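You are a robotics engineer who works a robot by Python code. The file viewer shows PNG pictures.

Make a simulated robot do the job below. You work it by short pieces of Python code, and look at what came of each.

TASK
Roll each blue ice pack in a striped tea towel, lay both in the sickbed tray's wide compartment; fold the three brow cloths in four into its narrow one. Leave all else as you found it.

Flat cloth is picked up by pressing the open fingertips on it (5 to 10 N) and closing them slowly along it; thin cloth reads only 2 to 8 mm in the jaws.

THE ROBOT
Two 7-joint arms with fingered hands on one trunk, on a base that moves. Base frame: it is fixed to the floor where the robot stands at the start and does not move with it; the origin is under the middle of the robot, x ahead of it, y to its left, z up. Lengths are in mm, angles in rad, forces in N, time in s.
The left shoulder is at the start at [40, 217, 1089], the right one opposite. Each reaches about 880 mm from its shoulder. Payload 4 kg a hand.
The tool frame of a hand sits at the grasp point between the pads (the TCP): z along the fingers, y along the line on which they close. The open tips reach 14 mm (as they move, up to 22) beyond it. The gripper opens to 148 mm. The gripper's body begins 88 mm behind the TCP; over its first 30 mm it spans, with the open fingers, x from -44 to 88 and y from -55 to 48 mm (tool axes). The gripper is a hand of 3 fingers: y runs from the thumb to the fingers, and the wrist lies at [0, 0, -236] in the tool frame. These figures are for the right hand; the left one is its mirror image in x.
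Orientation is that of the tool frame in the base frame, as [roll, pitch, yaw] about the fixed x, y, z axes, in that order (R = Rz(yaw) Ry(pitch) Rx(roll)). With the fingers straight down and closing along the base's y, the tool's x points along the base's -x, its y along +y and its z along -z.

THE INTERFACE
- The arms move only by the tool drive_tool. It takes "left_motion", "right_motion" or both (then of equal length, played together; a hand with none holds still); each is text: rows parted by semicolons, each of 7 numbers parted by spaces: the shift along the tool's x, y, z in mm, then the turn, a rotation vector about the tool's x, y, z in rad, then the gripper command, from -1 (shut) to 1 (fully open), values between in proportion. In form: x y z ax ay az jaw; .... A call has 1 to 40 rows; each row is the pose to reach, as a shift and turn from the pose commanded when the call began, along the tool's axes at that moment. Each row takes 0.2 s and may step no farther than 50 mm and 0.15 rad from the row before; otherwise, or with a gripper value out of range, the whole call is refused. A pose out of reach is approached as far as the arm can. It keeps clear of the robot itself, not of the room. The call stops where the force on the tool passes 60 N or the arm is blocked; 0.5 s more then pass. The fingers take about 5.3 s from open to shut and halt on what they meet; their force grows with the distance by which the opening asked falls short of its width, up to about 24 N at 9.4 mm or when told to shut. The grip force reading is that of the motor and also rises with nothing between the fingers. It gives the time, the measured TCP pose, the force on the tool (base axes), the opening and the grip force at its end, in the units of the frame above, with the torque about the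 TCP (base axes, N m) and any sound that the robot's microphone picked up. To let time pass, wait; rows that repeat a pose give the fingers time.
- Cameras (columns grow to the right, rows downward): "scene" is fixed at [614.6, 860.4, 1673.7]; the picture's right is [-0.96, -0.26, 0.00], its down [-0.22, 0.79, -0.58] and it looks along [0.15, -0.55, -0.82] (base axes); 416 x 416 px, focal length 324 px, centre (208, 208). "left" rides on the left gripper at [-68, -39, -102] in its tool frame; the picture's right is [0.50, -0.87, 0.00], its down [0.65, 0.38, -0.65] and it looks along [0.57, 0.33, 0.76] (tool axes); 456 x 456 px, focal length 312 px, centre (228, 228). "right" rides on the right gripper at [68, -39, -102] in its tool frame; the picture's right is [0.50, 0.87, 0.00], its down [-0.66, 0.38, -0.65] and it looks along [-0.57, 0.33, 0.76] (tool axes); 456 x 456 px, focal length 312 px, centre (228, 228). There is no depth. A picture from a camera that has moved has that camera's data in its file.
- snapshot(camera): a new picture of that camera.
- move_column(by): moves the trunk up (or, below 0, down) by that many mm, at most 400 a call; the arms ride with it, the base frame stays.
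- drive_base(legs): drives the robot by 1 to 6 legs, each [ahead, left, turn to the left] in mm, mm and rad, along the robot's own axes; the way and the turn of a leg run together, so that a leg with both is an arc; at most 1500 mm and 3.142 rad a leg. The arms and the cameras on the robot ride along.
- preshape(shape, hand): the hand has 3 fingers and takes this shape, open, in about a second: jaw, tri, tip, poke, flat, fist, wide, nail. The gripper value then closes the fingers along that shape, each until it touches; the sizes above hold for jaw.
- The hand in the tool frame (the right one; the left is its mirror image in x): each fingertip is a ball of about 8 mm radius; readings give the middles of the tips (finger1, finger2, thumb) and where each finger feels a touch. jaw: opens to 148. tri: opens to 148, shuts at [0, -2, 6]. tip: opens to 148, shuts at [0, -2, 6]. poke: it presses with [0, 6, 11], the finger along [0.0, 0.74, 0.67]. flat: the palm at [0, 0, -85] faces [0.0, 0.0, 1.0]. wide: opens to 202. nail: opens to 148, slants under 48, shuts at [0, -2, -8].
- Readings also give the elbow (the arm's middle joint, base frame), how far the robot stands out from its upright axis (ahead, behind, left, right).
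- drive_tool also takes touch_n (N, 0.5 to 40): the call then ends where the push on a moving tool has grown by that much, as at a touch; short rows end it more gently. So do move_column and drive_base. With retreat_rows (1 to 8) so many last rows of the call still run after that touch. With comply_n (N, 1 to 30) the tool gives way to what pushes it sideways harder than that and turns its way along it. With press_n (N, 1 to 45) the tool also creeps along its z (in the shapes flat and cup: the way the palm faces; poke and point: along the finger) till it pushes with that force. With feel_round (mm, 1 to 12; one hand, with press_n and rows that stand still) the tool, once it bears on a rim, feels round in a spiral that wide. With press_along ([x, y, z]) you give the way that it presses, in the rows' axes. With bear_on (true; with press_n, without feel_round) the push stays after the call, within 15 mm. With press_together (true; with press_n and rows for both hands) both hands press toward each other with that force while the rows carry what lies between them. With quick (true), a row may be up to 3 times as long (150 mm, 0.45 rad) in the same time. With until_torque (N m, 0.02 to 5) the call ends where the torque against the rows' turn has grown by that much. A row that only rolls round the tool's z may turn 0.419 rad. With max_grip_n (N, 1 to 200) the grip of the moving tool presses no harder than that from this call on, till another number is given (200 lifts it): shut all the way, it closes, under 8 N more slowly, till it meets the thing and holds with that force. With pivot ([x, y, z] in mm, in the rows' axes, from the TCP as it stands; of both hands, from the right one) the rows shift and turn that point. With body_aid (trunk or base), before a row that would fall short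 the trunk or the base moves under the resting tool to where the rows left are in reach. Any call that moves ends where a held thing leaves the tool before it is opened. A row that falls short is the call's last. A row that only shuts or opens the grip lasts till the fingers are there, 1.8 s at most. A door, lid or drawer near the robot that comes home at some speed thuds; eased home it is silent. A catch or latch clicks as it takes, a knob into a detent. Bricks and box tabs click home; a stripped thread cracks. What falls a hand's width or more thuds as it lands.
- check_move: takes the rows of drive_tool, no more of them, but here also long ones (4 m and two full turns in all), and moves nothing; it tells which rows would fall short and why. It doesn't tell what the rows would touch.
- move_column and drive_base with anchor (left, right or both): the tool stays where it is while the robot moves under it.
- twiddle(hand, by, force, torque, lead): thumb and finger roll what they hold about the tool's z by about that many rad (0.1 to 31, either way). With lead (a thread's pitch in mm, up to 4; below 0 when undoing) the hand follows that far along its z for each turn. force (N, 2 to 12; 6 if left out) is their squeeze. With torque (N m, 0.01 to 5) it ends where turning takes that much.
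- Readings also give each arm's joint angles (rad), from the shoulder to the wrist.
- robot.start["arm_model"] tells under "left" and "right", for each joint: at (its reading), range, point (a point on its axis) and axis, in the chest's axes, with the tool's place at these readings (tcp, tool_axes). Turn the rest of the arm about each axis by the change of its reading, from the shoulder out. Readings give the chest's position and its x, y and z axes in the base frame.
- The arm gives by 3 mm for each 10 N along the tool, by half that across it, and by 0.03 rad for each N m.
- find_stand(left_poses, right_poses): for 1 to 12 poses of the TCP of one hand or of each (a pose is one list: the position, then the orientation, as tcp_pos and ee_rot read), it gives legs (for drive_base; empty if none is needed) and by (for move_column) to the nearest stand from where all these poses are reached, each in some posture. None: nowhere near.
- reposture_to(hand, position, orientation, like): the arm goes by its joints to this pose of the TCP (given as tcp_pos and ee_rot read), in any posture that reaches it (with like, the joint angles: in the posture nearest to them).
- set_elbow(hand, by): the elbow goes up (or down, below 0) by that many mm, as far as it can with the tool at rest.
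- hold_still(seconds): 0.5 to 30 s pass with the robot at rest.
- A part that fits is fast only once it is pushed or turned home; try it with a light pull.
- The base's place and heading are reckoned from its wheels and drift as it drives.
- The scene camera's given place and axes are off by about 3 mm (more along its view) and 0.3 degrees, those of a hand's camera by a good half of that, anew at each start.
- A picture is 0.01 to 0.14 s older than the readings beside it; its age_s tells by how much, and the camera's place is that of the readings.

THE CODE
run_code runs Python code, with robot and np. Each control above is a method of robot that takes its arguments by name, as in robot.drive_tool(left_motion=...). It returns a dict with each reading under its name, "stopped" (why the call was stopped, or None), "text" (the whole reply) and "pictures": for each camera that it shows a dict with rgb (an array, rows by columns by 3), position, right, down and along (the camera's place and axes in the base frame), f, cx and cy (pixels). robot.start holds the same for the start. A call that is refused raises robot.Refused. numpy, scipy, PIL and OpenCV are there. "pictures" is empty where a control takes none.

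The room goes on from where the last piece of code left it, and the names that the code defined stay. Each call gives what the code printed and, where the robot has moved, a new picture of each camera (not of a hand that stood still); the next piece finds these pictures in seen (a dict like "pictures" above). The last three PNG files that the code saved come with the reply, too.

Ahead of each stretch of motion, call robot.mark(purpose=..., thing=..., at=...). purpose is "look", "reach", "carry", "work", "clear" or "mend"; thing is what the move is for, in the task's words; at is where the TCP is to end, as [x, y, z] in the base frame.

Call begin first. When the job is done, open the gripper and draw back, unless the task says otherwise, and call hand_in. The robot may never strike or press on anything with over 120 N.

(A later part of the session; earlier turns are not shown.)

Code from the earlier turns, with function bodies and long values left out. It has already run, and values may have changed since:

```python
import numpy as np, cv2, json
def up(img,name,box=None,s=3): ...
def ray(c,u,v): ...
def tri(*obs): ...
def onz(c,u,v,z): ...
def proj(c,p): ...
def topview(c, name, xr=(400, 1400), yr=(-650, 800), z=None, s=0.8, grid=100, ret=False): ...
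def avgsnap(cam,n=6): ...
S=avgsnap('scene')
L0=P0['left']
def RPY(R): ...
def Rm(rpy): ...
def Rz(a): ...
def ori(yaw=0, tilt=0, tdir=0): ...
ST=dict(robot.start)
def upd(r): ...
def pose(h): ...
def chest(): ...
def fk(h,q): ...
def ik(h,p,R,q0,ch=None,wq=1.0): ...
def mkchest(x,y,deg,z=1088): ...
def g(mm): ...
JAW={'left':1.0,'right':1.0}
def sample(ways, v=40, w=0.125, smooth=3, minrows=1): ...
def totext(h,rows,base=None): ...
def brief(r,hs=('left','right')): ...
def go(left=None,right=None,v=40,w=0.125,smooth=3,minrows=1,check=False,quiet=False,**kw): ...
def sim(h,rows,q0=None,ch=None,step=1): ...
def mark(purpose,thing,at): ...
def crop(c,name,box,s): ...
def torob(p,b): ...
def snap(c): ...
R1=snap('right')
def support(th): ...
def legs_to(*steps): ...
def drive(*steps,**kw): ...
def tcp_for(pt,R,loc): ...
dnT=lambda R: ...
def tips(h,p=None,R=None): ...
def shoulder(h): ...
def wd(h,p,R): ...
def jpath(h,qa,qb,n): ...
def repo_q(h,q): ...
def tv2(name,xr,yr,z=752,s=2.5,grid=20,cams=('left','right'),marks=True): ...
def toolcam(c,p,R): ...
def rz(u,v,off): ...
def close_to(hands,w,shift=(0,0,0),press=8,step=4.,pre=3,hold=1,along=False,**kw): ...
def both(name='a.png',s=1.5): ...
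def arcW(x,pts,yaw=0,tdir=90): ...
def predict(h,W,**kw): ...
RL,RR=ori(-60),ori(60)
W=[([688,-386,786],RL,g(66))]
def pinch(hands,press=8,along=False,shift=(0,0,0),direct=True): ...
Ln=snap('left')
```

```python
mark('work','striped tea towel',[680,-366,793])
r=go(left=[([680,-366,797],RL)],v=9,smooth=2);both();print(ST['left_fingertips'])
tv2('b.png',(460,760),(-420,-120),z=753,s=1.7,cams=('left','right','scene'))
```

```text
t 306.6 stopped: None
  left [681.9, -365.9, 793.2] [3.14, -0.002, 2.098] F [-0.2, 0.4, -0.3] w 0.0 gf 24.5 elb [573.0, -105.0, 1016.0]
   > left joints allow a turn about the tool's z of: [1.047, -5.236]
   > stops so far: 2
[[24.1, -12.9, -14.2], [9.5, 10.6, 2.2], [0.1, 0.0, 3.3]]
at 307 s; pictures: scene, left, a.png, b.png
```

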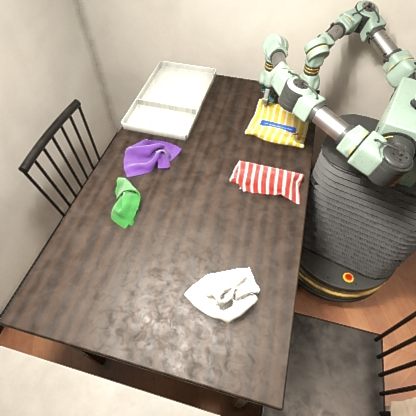

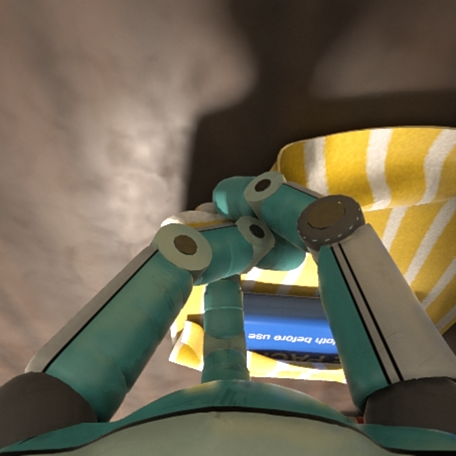

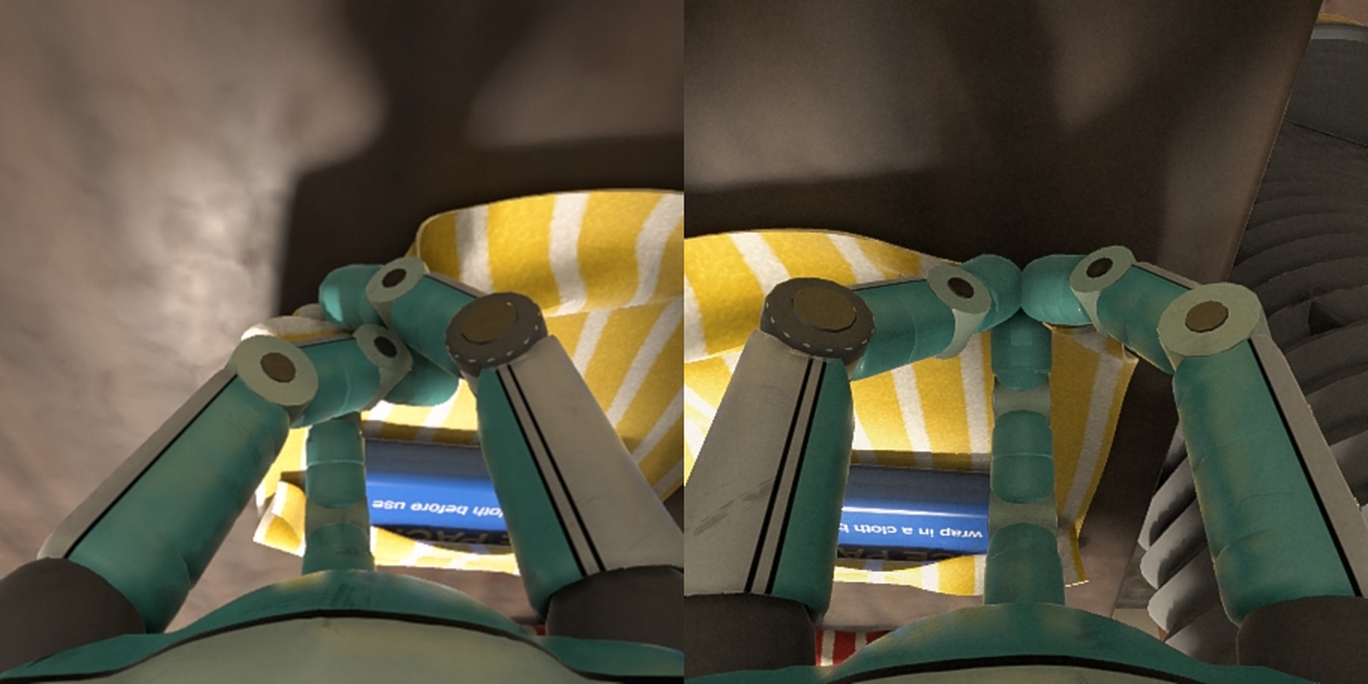

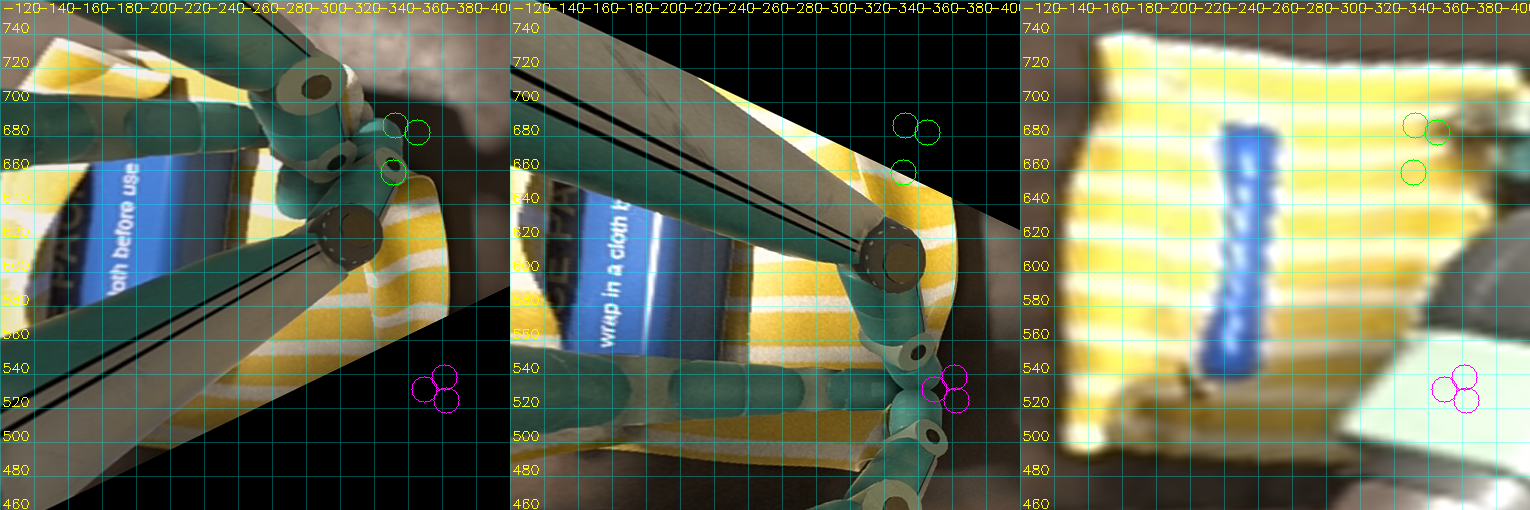

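```python
pR=[(-345,830,3),(-295,872,8),(-243,884,13),(-185,868,18),(-140,822,24),(-116,799,29),(-106,784,34)]
pL=[(-335,825,3),(-295,856,8),(-248,866,13),(-200,853,18),(-162,820,24),(-138,801,29),(-127,789,34)]
WL,WR=arcW(682,pL,-60,-90),arcW(528,pR,60,-90)
r=go(left=WL,right=WR,check=True);E=predict('right',WR);E2=predict('left',WL)
if 'every row' in r['text'] and E[:,1].min()>-630 and min(E[:,2].min(),E2[:,2].min())>870:
    mark('work','striped tea towel',[682,-127,789])
    r=go(left=WL,right=WR,v=[18,18,18,18,15,9,6],w=0.07)
    tv2('a.png',(460,760),(-280,-60),z=775,s=2.2,cams=('left','right','scene'))
```

```text
11 rows: every row is in reach
left fingertips at the last pose, as now bent (base frame): [[658.0, -108.0, 792.0], [687.0, -116.0, 779.0], [682.0, -129.0, 786.0]]
right fingertips at the last pose, as now bent (base frame): [[522.0, -112.0, 783.0], [529.0, -102.0, 776.0], [536.0, -112.0, 783.0]]
right elbow end [ 512. -262. 1004.] min z [ 512. -262. 1004.] min y [ 380. -602. 1070.] max y -261.0 err 7.9 q [1.71, -0.37, -1.63, 1.52, -2.67, 2.83, 0.88]
left elbow end [586. 257. 913.] min z [586. 257. 913.] min y [ 579.  -98. 1018.] max y 257.0 err 0.0 q [1.35, 0.82, -1.17, 1.92, -1.93, 1.5, -1.74]
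t 313.6 stopped: None
  left [682.2, -125.4, 790.8] [-2.819, 0.517, 2.178] F [0.7, -1.9, 7.2] w 0.0 gf 24.5 elb [587.0, 261.0, 914.0]
  right [528.1, -106.2, 784.2] [-2.817, -0.502, -2.18] F [-0.5, 0.2, -0.9] w 9.5 gf 23.7 elb [501.0, -245.0, 1051.0]
   > left_touch: [-, -, [4.9, 1.3, 12.1]]
   > left joints allow a turn about the tool's z of: [1.222, -5.236]
   > right joints allow a turn about the tool's z of: [2.094, -4.189]
   > stops so far: 2
at 314 s; pictures: scene, right, left, a.png
```

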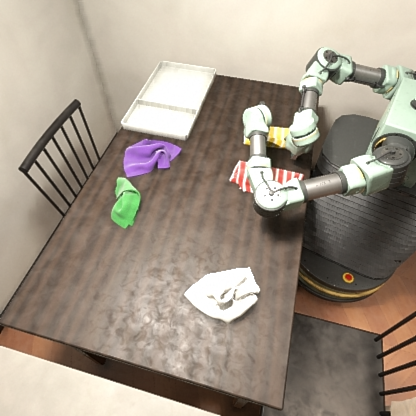

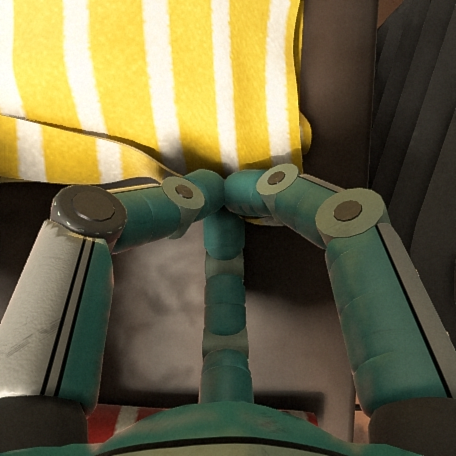

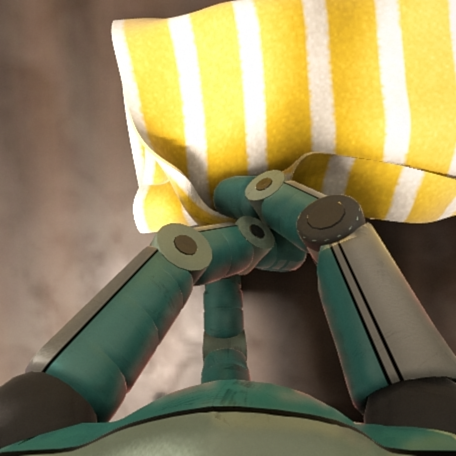

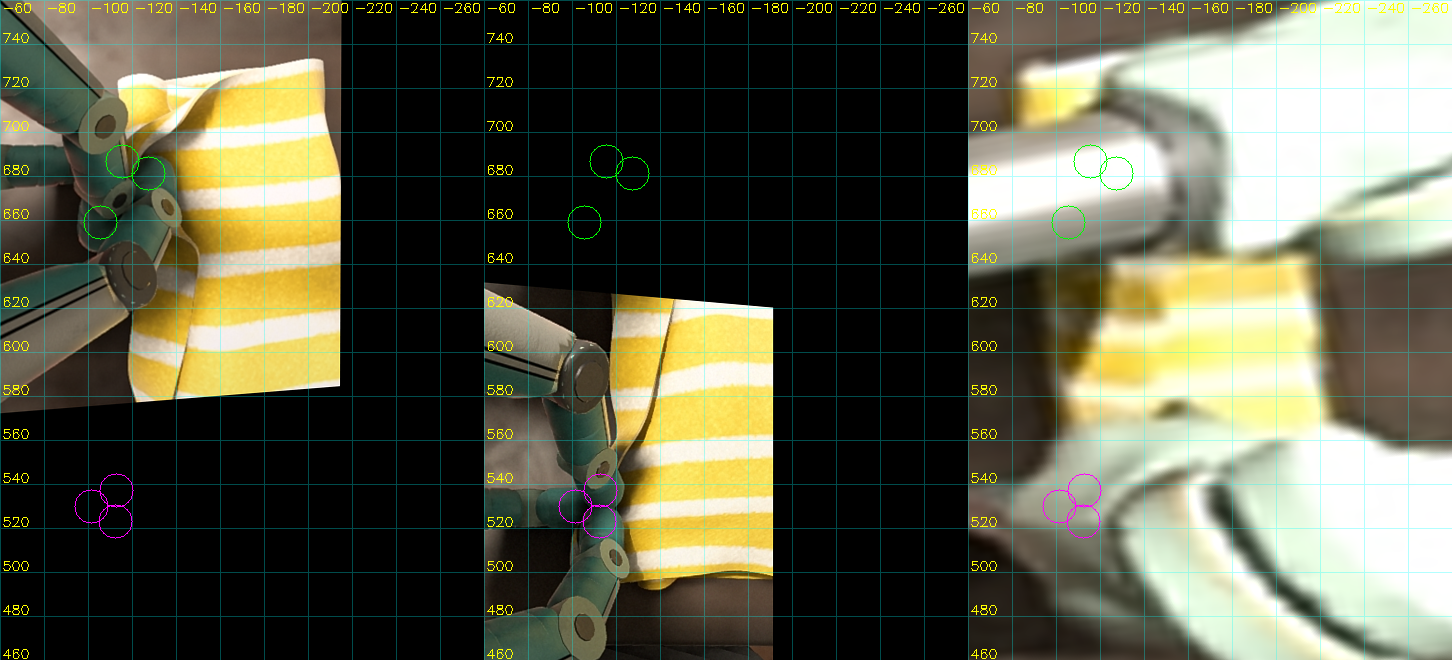

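```python
mark('clear','striped tea towel',[682,-90,850])
RLt=ori(-60,34,-90)
r=go(left=[([682,-124,795],RLt,g(34))],minrows=10,smooth=1,quiet=True);both()
r=go(left=[([682,-104,792],RLt),([682,-85,815],ori(-60,26,-90)),([690,-90,860],ori(-60,5,-90))],v=[8,12,18],w=0.09)
tv2('b.png',(460,760),(-280,-60),z=775,s=2.2,cams=('left','right','scene'))
```

```text
t 320.8 stopped: None
  left [689.8, -92.8, 859.9] [-3.096, 0.075, 2.096] F [0.1, 0.6, 0.1] w 34.1 gf 0.1 elb [610.0, 190.0, 1040.0]
   > left joints allow a turn about the tool's z of: [1.047, -5.411]
   > stops so far: 2
at 321 s; pictures: scene, left, a.png, b.png
```

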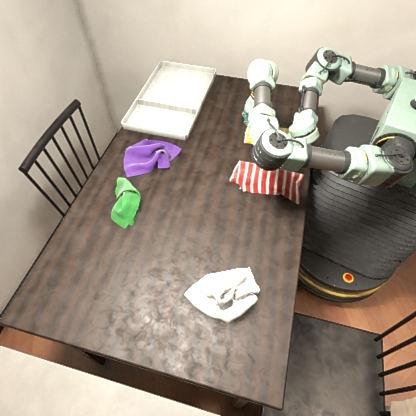

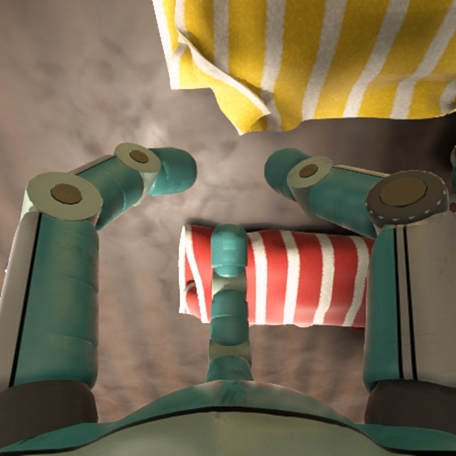

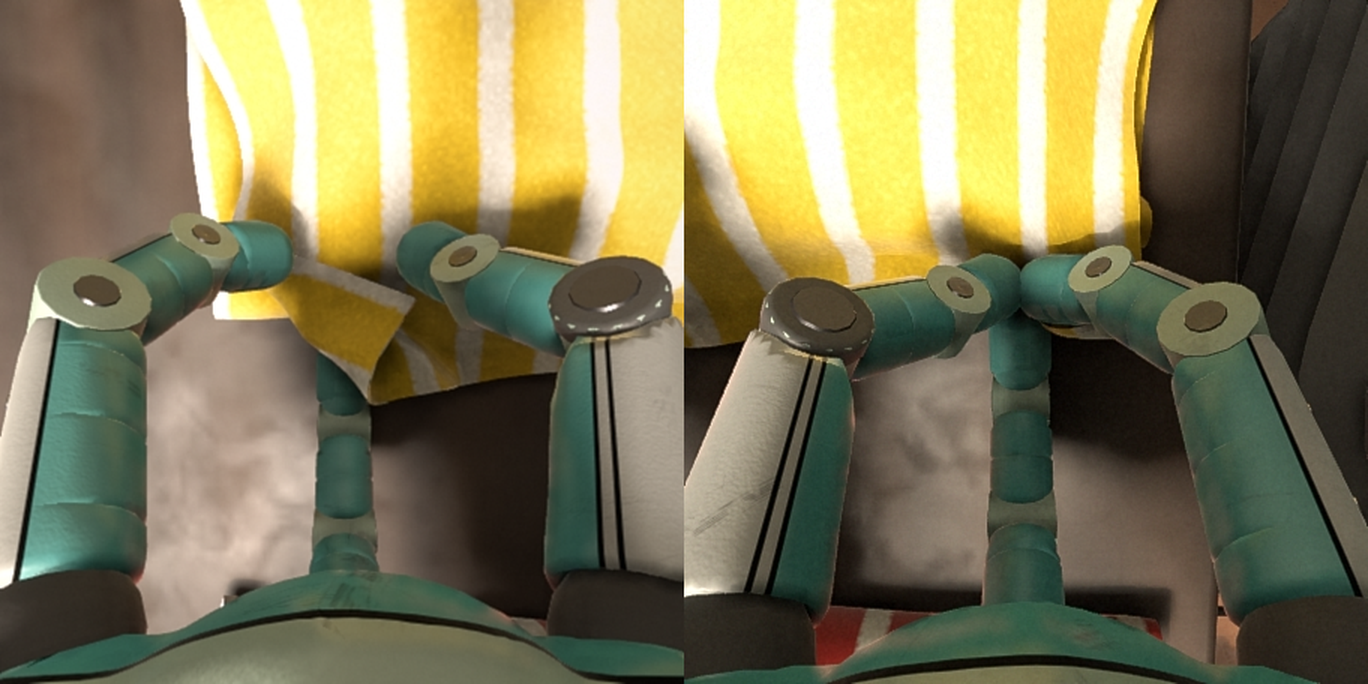

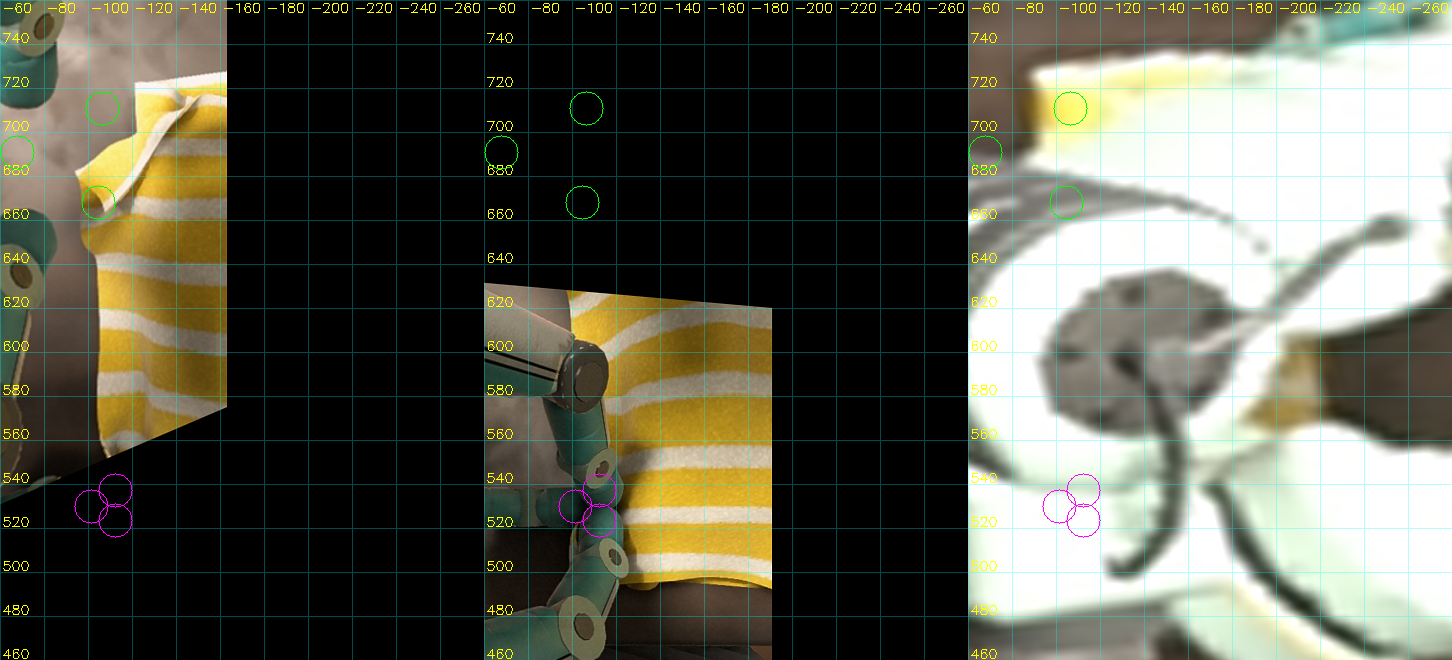

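```python
mark('clear','striped tea towel',[540,-120,860])
RRt=ori(60,34,-90)
r=go(right=[([528,-104,787],RRt,g(30))],minrows=6,smooth=1,quiet=True)
WR=[([528,-98,812],ori(60,26,-90)),([560,-140,870],ori(20,0,-90),1.0)]
WL=[([700,-60,875],ori(-55)),([690,130,900],ori(-30))]
predict('right',WR);r=go(left=WL,right=WR,v=[16,26],w=0.11)
R1c=dict(R1);R1c['position']=R1['position']+np.array([4,6,0])
crop(S,'a.png',(110,52,225,145),9)
print('NL',tri((S,187.2,135.6),(R1c,123,319)),'FL',tri((S,121.6,122.6),(R1c,120,395)))
print('floor things',onz(L0,380,245,30).round(),onz(L0,336,298,0).round(),onz(L0,372,268,0).round())
tv2('b.png',(460,760),(-260,160),z=778,s=1.5,cams=('right','scene'))
```

```text
right elbow end [ 519. -383.  975.] min z [ 519. -383.  975.] min y [ 519. -383.  975.] max y -258.0 err 2.0 q [1.57, -0.04, -1.08, 1.72, -2.76, 2.83, 1.48]
t 326.0 stopped: None
  left [690.2, 129.9, 900.2] [-3.138, 0.002, 2.613] F [0.2, 0.0, -0.1] w 34.1 gf 0.0 elb [517.0, 338.0, 1058.0]
  right [560.4, -139.9, 870.6] [-3.136, 0.0, -2.787] F [-0.4, 0.7, -0.6] w 147.2 gf 0.1 elb [510.0, -401.0, 1020.0]
   > left joints allow a turn about the tool's z of: [1.047, -5.236]
   > right joints allow a turn about the tool's z of: [1.396, -4.887]
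   > stops so far: 2
NL (array([957. , -69.5, 780.6]), [3.5, 3.5]) FL (array([1240.4,  -68.4,  781.8]), [1.5, 1.5])
floor things [-829.  281.   30.] [-1164.   588.     0.] [-1011.   351.     0.]
at 326 s; pictures: scene, right, left, a.png, b.png
```

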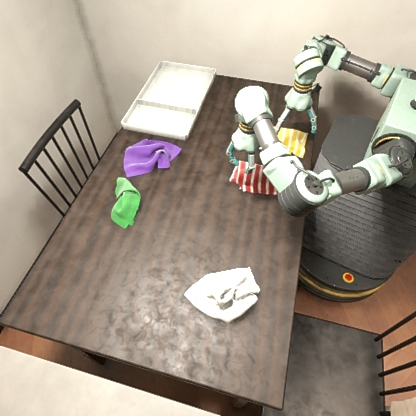

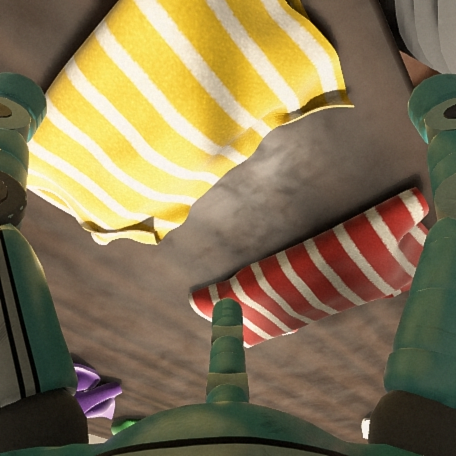

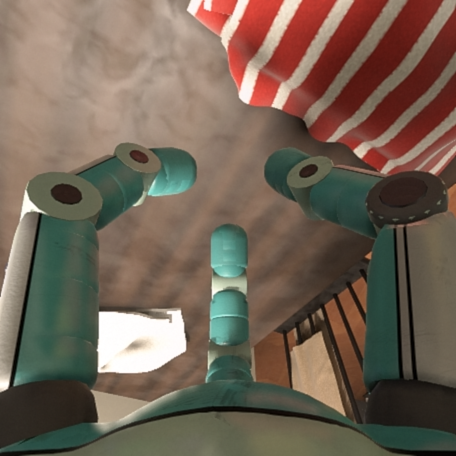

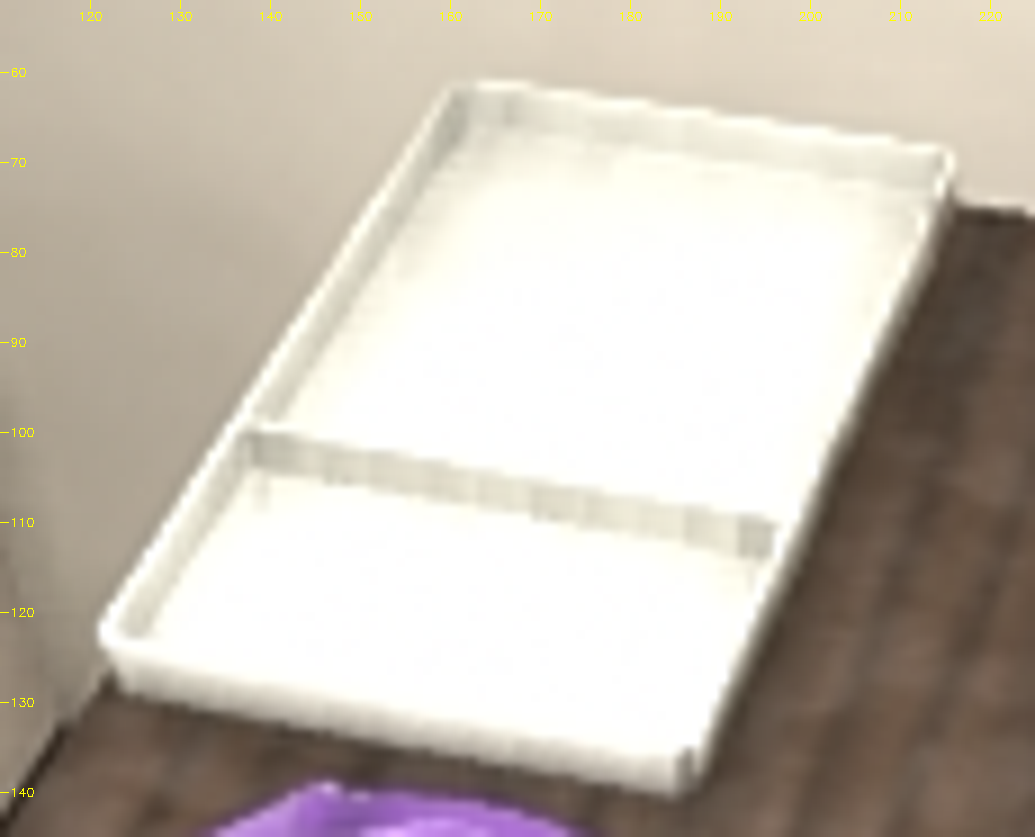

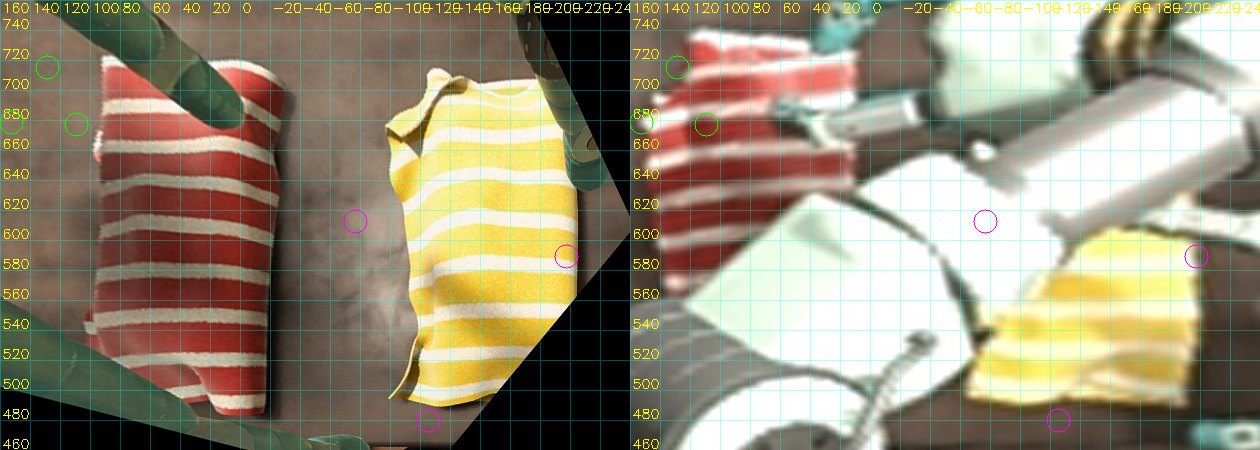

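```python
print('tray',[onz(S,u,v,781).round() for u,v in [(187.5,135.5),(121.5,122.5),(160.5,61),(216,68.5),(136.5,99.5),(198,109.8)]])
mark('reach','yellow rolled ice pack',[610,-152,769])
r=upd(robot.preshape(shape='wide',hand='right'));JAW['right']=1.0
WR=[([605,-150,835],ori(2),0.8),([610,-152,800],ori(0))]
predict('right',WR);r=go(right=WR,v=[20,14]);print(tips('right'))
tv2('b.png',(460,760),(-280,-40),z=772,s=2.2,cams=('right','scene'))
```

```text
tray [array([954., -65., 781.]), array([1240.,  -68.,  781.]), array([1243., -541.,  781.]), array([ 962., -551.,  781.]), array([1240., -226.,  781.]), array([ 958., -230.,  781.])]
right elbow end [ 515. -404.  961.] min z [ 515. -404.  961.] min y [ 515. -404.  961.] max y -400.0 err 0.0 q [1.55, 0.02, -1.3, 1.61, -2.45, 2.34, 2.03]
t 328.9 stopped: None
  right [609.8, -151.6, 799.5] [3.142, 0.002, -3.14] F [0.0, -0.1, 0.3] w 181.3 gf 0.0 elb [514.0, -408.0, 970.0]
   > right joints allow a turn about the tool's z of: [1.222, -5.236]
   > stops so far: 2
[[ 524.2 -102.6  804.4]
 [ 694.7 -103.3  804.7]
 [ 610.4 -250.8  804.7]]
at 329 s; pictures: scene, right, b.png
```

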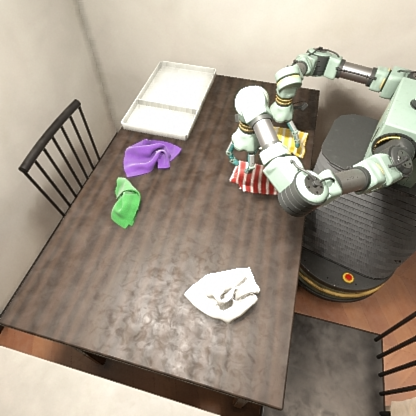

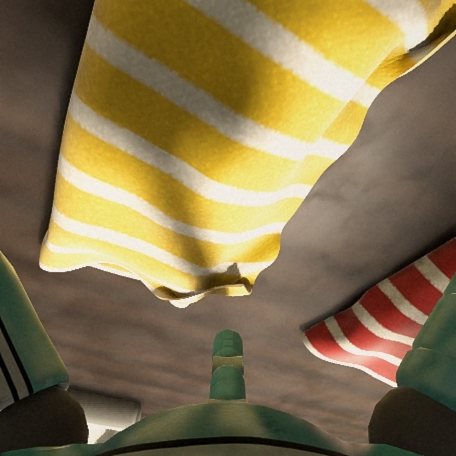

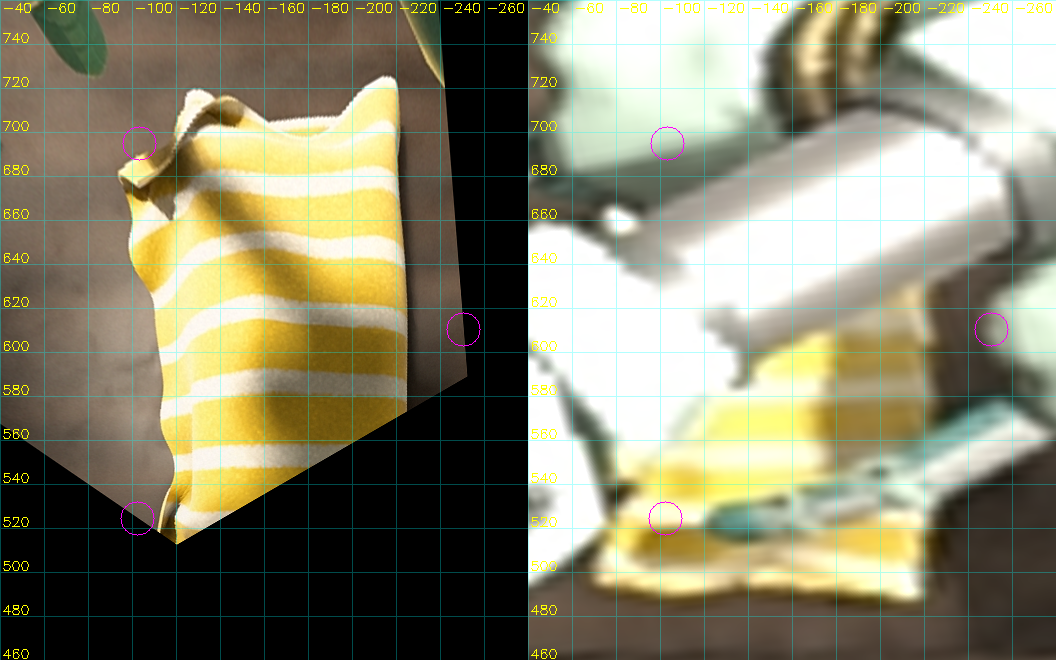

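```python
def shut(h,val,n=12,**kw):
    for k in range(4):
        j0=JAW[h];txt='; '.join('0 0 0 0 0 0 %.4f'%(j0+(val-j0)*min(i,n)/n) for i in range(1,n+4))
        r=upd(robot.drive_tool(**{h+'_motion':txt},**kw))
        if not r['stopped']: break
        print('  ',r['stopped'][:80],ST[h+'_width']);JAW[h]=max(val,ST[h+'_width']/(101 if ST[h+'_shape']=='wide' else 74)-1-0.05);n=max(3,n//2)
    JAW[h]=val;brief(r,[h]);print(ST[h+'_fingertips']);return r
r=go(right=[([610,-157,769],ori(0))],v=9,smooth=2)
r=shut('right',-0.16,n=18,max_grip_n=16)
up(snap('right')['rgb'],'a.png',s=1.5)
mark('carry','yellow rolled ice pack',[610,-157,805])
r=go(right=[([610,-157,805],ori(0))],v=8,smooth=2);print(ST['right_fingertips'])
```

```text
t 330.4 stopped: None
  right [610.2, -157.2, 768.9] [-3.142, 0.0, 3.135] F [-0.1, 0.5, 0.0] w 181.5 gf 0.1 elb [512.0, -414.0, 947.0]
   > right joints allow a turn about the tool's z of: [1.222, -5.236]
   > stops so far: 2
t 338.2 stopped: None
  right [609.7, -156.8, 768.4] [-3.142, 0.0, 3.135] F [-0.2, -0.2, -0.4] w 90.6 gf 15.2 elb [512.0, -414.0, 946.0]
   > right joints allow a turn about the tool's z of: [1.222, -5.236]
   > stops so far: 2
[[35.6, 34.8, 4.4], [-37.4, 34.7, 5.5], [-0.3, -66.2, 5.1]]
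t 340.0 stopped: None
  right [610.4, -157.1, 804.8] [3.14, -0.003, -3.14] F [-0.2, 1.5, -4.0] w 90.2 gf 13.8 elb [513.0, -412.0, 975.0]
   > right joints allow a turn about the tool's z of: [1.222, -5.236]
   > stops so far: 2
[[34.6, 35.0, 4.8], [-37.4, 34.7, 5.5], [-0.3, -66.2, 5.1]]
at 340 s; pictures: scene, right, a.png
```

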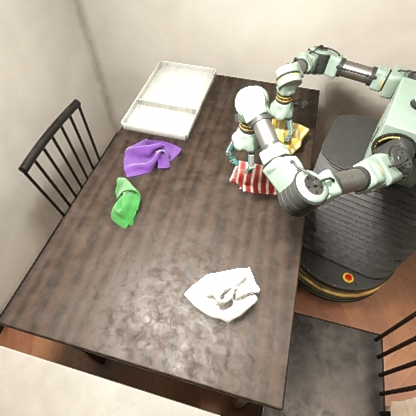

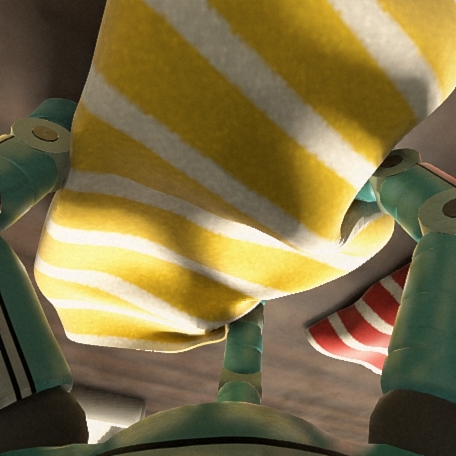

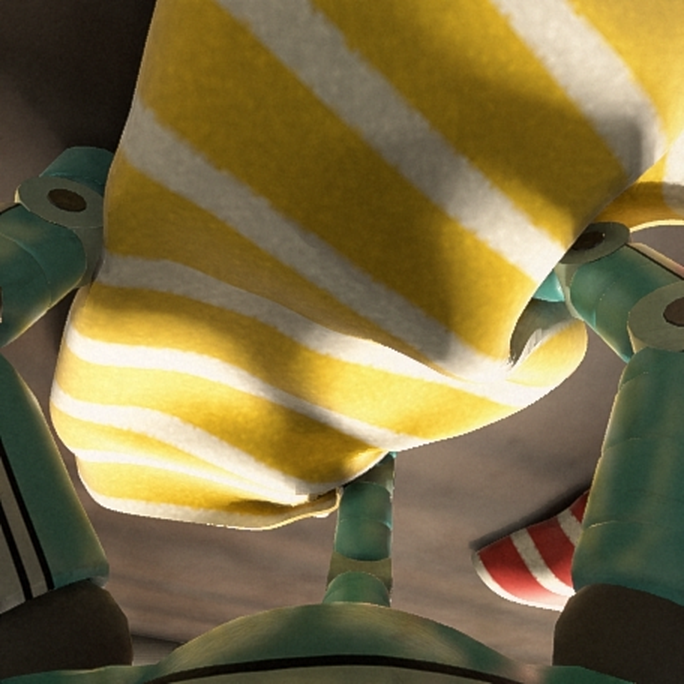

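```python
A=np.array([752,-190,835.]);WR=[([640,-163,830],ori(0)),(A,ori(0))]
o=sample({'right':WR})['right'];q=np.array(ST['right_joint angles'])
for p,R,_ in o:q,e,pts=ik('right',p,R,q)
for (x,y,d) in [(173,-111,d) for d in np.linspace(-15,90,15)]+[(173+97*s,-111-144*s,90) for s in np.linspace(0,1,6)]:
    q,e,pts=ik('right',A,ori(0),q,mkchest(x,y,d,961))
    if round(d)%15==0: print(round(x),round(y),round(d),'err %.1f'%e,q.round(2).tolist(),pts[3].round().tolist())
chT=mkchest(270,-255,90,961)
for p in np.r_[np.linspace(A,[900,-330,850],5),np.linspace([900,-330,850],[1098,-415,850],5),np.linspace([1098,-415,850],[1098,-415,775],3)]:
    q,e,pts=ik('right',p,ori(0,3,-18),q,chT);print(p.round(),'err %.1f'%e,q.round(2).tolist(),pts[3].round().tolist())
```

```text
173 -111 -15 err 0.0 [1.72, -0.17, -1.45, 0.75, -2.3, 2.18, 1.47] [518.0, -335.0, 1020.0]
173 -111 0 err 0.0 [1.68, 0.26, -1.41, 1.21, -2.34, 2.25, 1.72] [571.0, -394.0, 1008.0]
173 -111 15 err 0.0 [1.66, 0.65, -1.37, 1.53, -2.36, 2.32, 1.87] [616.0, -422.0, 997.0]
173 -111 30 err 0.0 [1.66, 1.04, -1.34, 1.78, -2.35, 2.38, 1.96] [647.0, -435.0, 987.0]
173 -111 45 err 0.0 [1.68, 1.44, -1.32, 1.96, -2.35, 2.44, 1.96] [661.0, -437.0, 977.0]
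173 -111 60 err 0.0 [1.66, 1.86, -1.24, 2.07, -2.4, 2.54, 1.85] [654.0, -429.0, 964.0]
173 -111 75 err 0.0 [1.61, 2.28, -1.18, 2.1, -2.4, 2.54, 1.71] [623.0, -413.0, 963.0]
173 -111 90 err 33.4 [1.64, 2.54, -1.16, 1.97, -2.71, 2.83, 1.32] [620.0, -354.0, 951.0]
173 -111 90 err 33.4 [1.64, 2.54, -1.16, 1.97, -2.71, 2.83, 1.32] [620.0, -354.0, 951.0]
192 -140 90 err 20.6 [1.67, 2.54, -1.14, 2.1, -2.65, 2.83, 1.47] [640.0, -383.0, 945.0]
212 -169 90 err 3.8 [1.7, 2.54, -1.12, 2.22, -2.59, 2.83, 1.59] [659.0, -412.0, 937.0]
231 -197 90 err 0.0 [1.72, 2.48, -1.11, 2.31, -2.54, 2.83, 1.75] [694.0, -427.0, 934.0]
251 -226 90 err 0.0 [1.74, 2.39, -1.11, 2.38, -2.48, 2.83, 1.92] [736.0, -432.0, 933.0]
270 -255 90 err 0.0 [1.77, 2.28, -1.11, 2.45, -2.43, 2.83, 2.11] [781.0, -430.0, 931.0]
[ 752. -190.  835.] err 0.1 [1.74, 2.27, -1.09, 2.48, -2.45, 2.83, 2.14] [783.0, -428.0, 937.0]
[ 789. -225.  839.] err 0.0 [1.67, 2.41, -1.1, 2.36, -2.45, 2.73, 1.95] [750.0, -469.0, 948.0]
[ 826. -260.  842.] err 0.0 [1.62, 2.51, -1.11, 2.21, -2.45, 2.63, 1.78] [725.0, -493.0, 959.0]
[ 863. -295.  846.] err 0.0 [1.65, 2.54, -1.12, 2.05, -2.64, 2.75, 1.47] [717.0, -499.0, 952.0]
[ 900. -330.  850.] err 1.0 [1.65, 2.54, -1.12, 1.87, -2.81, 2.83, 1.19] [717.0, -499.0, 950.0]
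[ 900. -330.  850.] err 1.0 [1.65, 2.54, -1.12, 1.87, -2.81, 2.83, 1.19] [717.0, -499.0, 950.0]
[ 950. -351.  850.] err 0.0 [1.63, 2.48, -1.13, 1.64, -2.82, 2.73, 1.09] [732.0, -486.0, 957.0]
[ 999. -372.  850.] err 0.0 [1.59, 2.4, -1.12, 1.37, -2.82, 2.63, 0.98] [753.0, -466.0, 968.0]
[1048. -394.  850.] err 0.0 [1.53, 2.28, -1.08, 1.03, -2.82, 2.5, 0.85] [780.0, -432.0, 983.0]
[1098. -415.  850.] err 0.0 [1.29, 2.06, -0.89, 0.38, -2.75, 2.25, 0.64] [821.0, -352.0, 1020.0]
[1098. -415.  850.] err 0.0 [1.29, 2.05, -0.89, 0.38, -2.75, 2.25, 0.64] [821.0, -352.0, 1020.0]
[1098. -415.  812.] err 0.0 [1.5, 2.09, -1.03, 0.52, -2.8, 2.23, 0.73] [816.0, -372.0, 987.0]
[1098. -415.  775.] err 0.0 [1.66, 2.11, -1.13, 0.59, -2.83, 2.19, 0.78] [814.0, -380.0, 958.0]
at 340 s; pictures: none, as the robot has not moved
```

```python
A=np.array([752,-170,822.]);WR=[([640,-160,820],ori(0)),(A,ori(0))]
o=sample({'right':WR})['right'];q=np.array(ST['right_joint angles'])
for p,R,_ in o:q,e,pts=ik('right',p,R,q)
path=[(173,-111,d) for d in np.linspace(-15,50,10)]+[(173+5*s,-111-144*s,50) for s in np.linspace(0,1,5)]+[(178,-255,d) for d in np.linspace(50,90,6)]+[(x,-255,90) for x in np.linspace(178,268,4)]
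emax=0
for i,(x,y,d) in enumerate(path):
    q,e,pts=ik('right',A,ori(0),q,mkchest(x,y,d,961));emax=max(e,emax)
    if i%4==0: print(round(x),round(y),round(d),'err %.1f'%e,q.round(2).tolist(),pts[3].round().tolist())
if emax<2:
    mark('carry','yellow rolled ice pack',A)
    r=go(right=WR,v=20)
    r=drive((0.87,),(178,-255),(1.571,),anchor='right');print(ST['right_joint angles'])
    Rn=snap('right');up(snap('scene')['rgb'],'a.png',s=2.5);topview(snap('left'),'b.png',xr=(-300,700),yr=(-300,900),z=0,s=0.7)
```

```text
173 -111 -15 err 0.0 [1.7, -0.21, -1.44, 0.71, -2.32, 2.16, 1.5] [519.0, -318.0, 1012.0]
173 -111 14 err 0.0 [1.63, 0.58, -1.36, 1.49, -2.37, 2.29, 1.9] [618.0, -405.0, 989.0]
173 -111 43 err 0.0 [1.61, 1.34, -1.29, 1.94, -2.34, 2.38, 2.04] [669.0, -423.0, 974.0]
176 -183 50 err 0.0 [1.59, 1.35, -1.27, 1.96, -2.34, 2.38, 2.18] [706.0, -432.0, 973.0]
178 -255 58 err 0.0 [1.58, 1.37, -1.26, 1.96, -2.34, 2.39, 2.29] [736.0, -435.0, 972.0]
178 -255 90 err 0.0 [1.58, 2.27, -1.22, 2.13, -2.3, 2.41, 2.11] [692.0, -428.0, 968.0]
268 -255 90 err 0.0 [1.7, 2.26, -1.17, 2.45, -2.24, 2.54, 2.36] [785.0, -424.0, 946.0]
t 342.5 stopped: None
  right [752.3, -170.4, 822.3] [3.14, -0.005, -3.14] F [-0.6, -2.0, -3.5] w 90.2 gf 13.5 elb [518.0, -324.0, 1016.0]
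   > right_touch: [-, -, [-0.2, -58.0, -2.0]]
   > right joints allow a turn about the tool's z of: [1.571, -4.538]
   > stops so far: 2
  at 173.0 -111.0 0.87 clear of table 60
  at 178 -255 0.87 clear of table 55
  at 178 -255 1.571 clear of table 119
t 363.8 stopped: None
  left [-190.6, 178.2, 901.1] [3.138, 0.002, -1.817] F [-0.2, 0.7, 0.3] w 34.1 gf 0.1 elb [-344.0, -44.0, 1058.0]
  right [751.8, -161.5, 822.4] [3.14, -0.005, -3.126] F [-0.3, -1.0, -3.4] w 89.8 gf 13.0 elb [696.0, -421.0, 966.0]
   > right_touch: [-, -, [0.3, -57.8, -1.1]]
   > stops so far: 2
[179.1, -251.1, 1.59] [181.0, -252.3, 960.0]
[1.593, 2.281, -1.216, 2.129, -2.3, 2.421, 2.096]
at 364 s; pictures: scene, right, left, a.png, b.png
```

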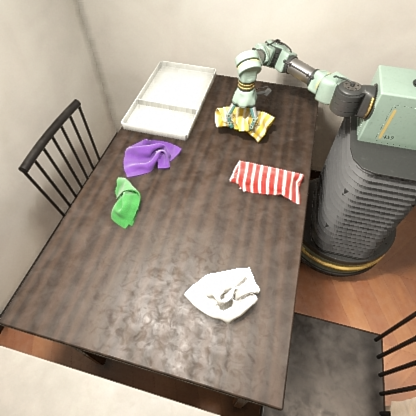

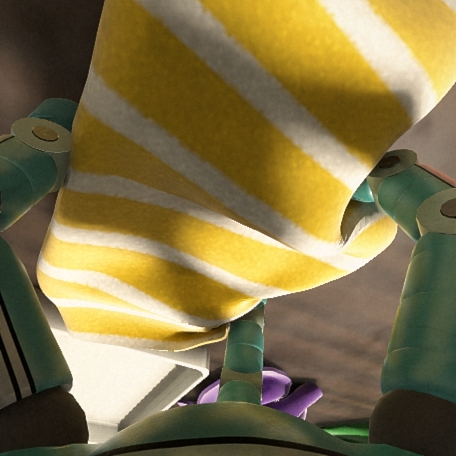

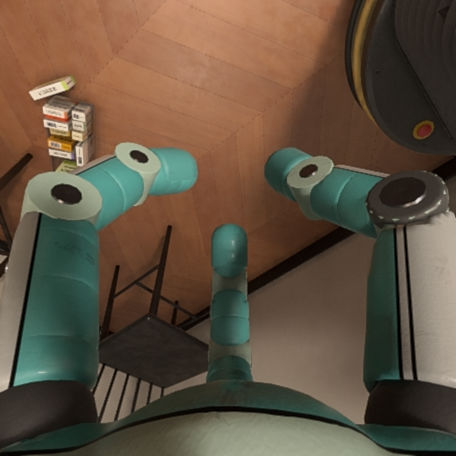

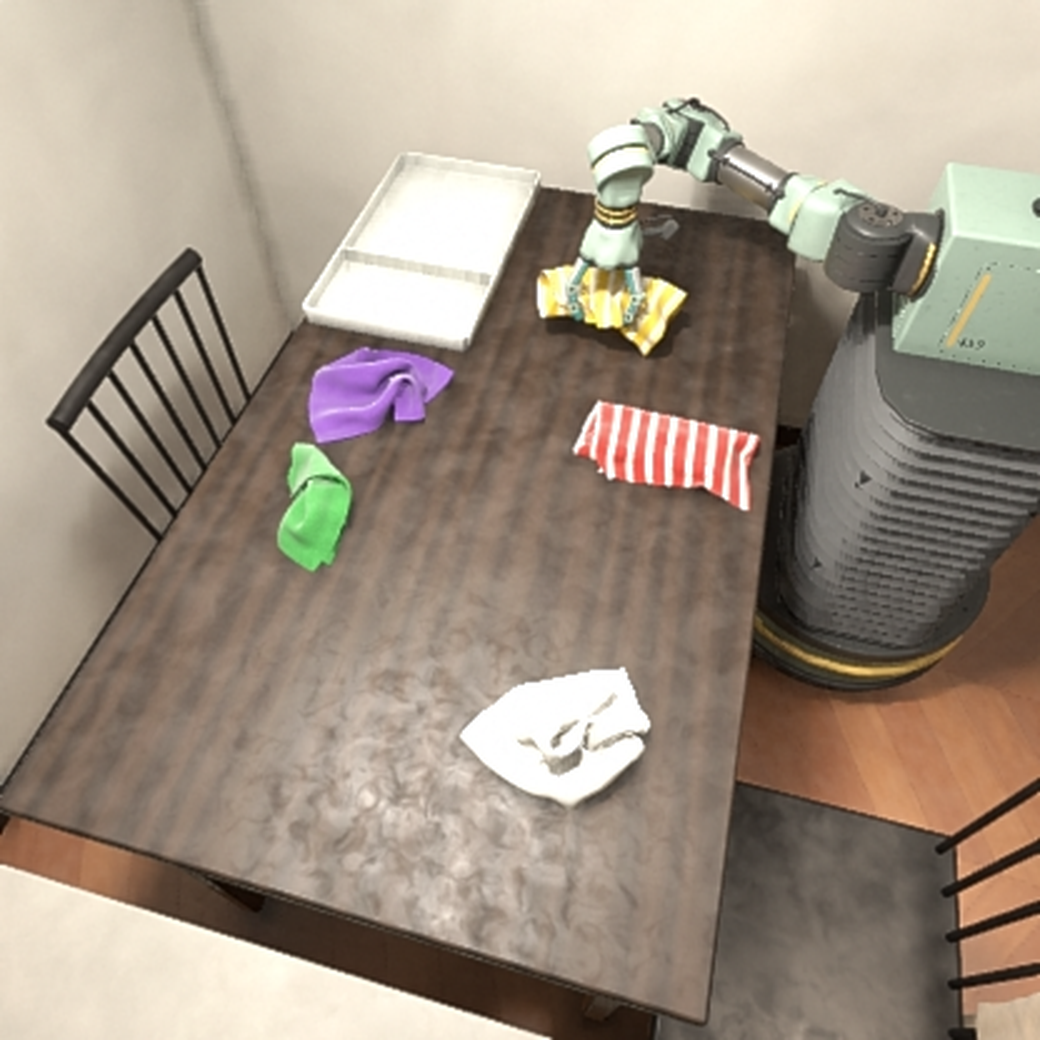

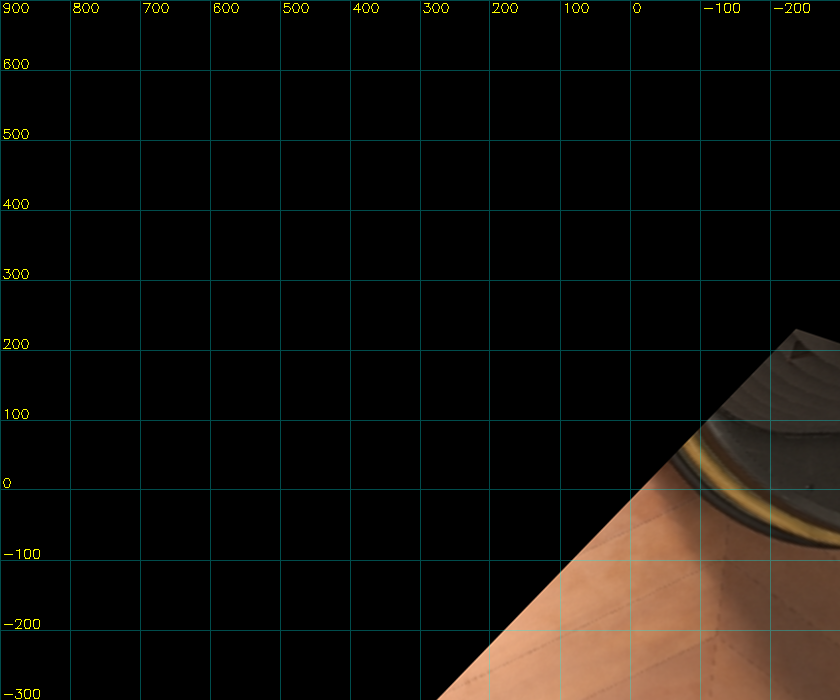

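```python
Sx=snap('scene');Rn=snap('right')
crop(Rn,'a.png',(60,330,400,456),3.5);crop(Sx,'b.png',(300,100,416,280),6)
print('plate',[onz(Sx,u/2.5,v/2.5,822).round() for u,v in [(876,330),(876,375),(890,410),(930,430),(1030,445)]])
print('table edge',[onz(Sx,u/2.5,v/2.5,750).round() for u,v in [(790,300),(770,500),(745,720)]])
print('hand',proj(Sx,tips('right')[0]),proj(Sx,tips('right')[1]))
crop(Sx,'c.png',(205,85,285,150),10)
```

```text
plate [array([ 339., -207.,  822.]), array([ 337., -107.,  822.]), array([316., -41., 822.]), array([262., -17., 822.]), array([130., -25., 822.])]
table edge [array([ 460., -337.,  750.]), array([453., 107., 750.]), array([452., 443., 750.])]
hand (np.float64(249.72205633209856), np.float64(128.92863234179487)) (np.float64(231.9453533362177), np.float64(126.17774311867606))
at 366 s; pictures: a.png, b.png, c.png
```

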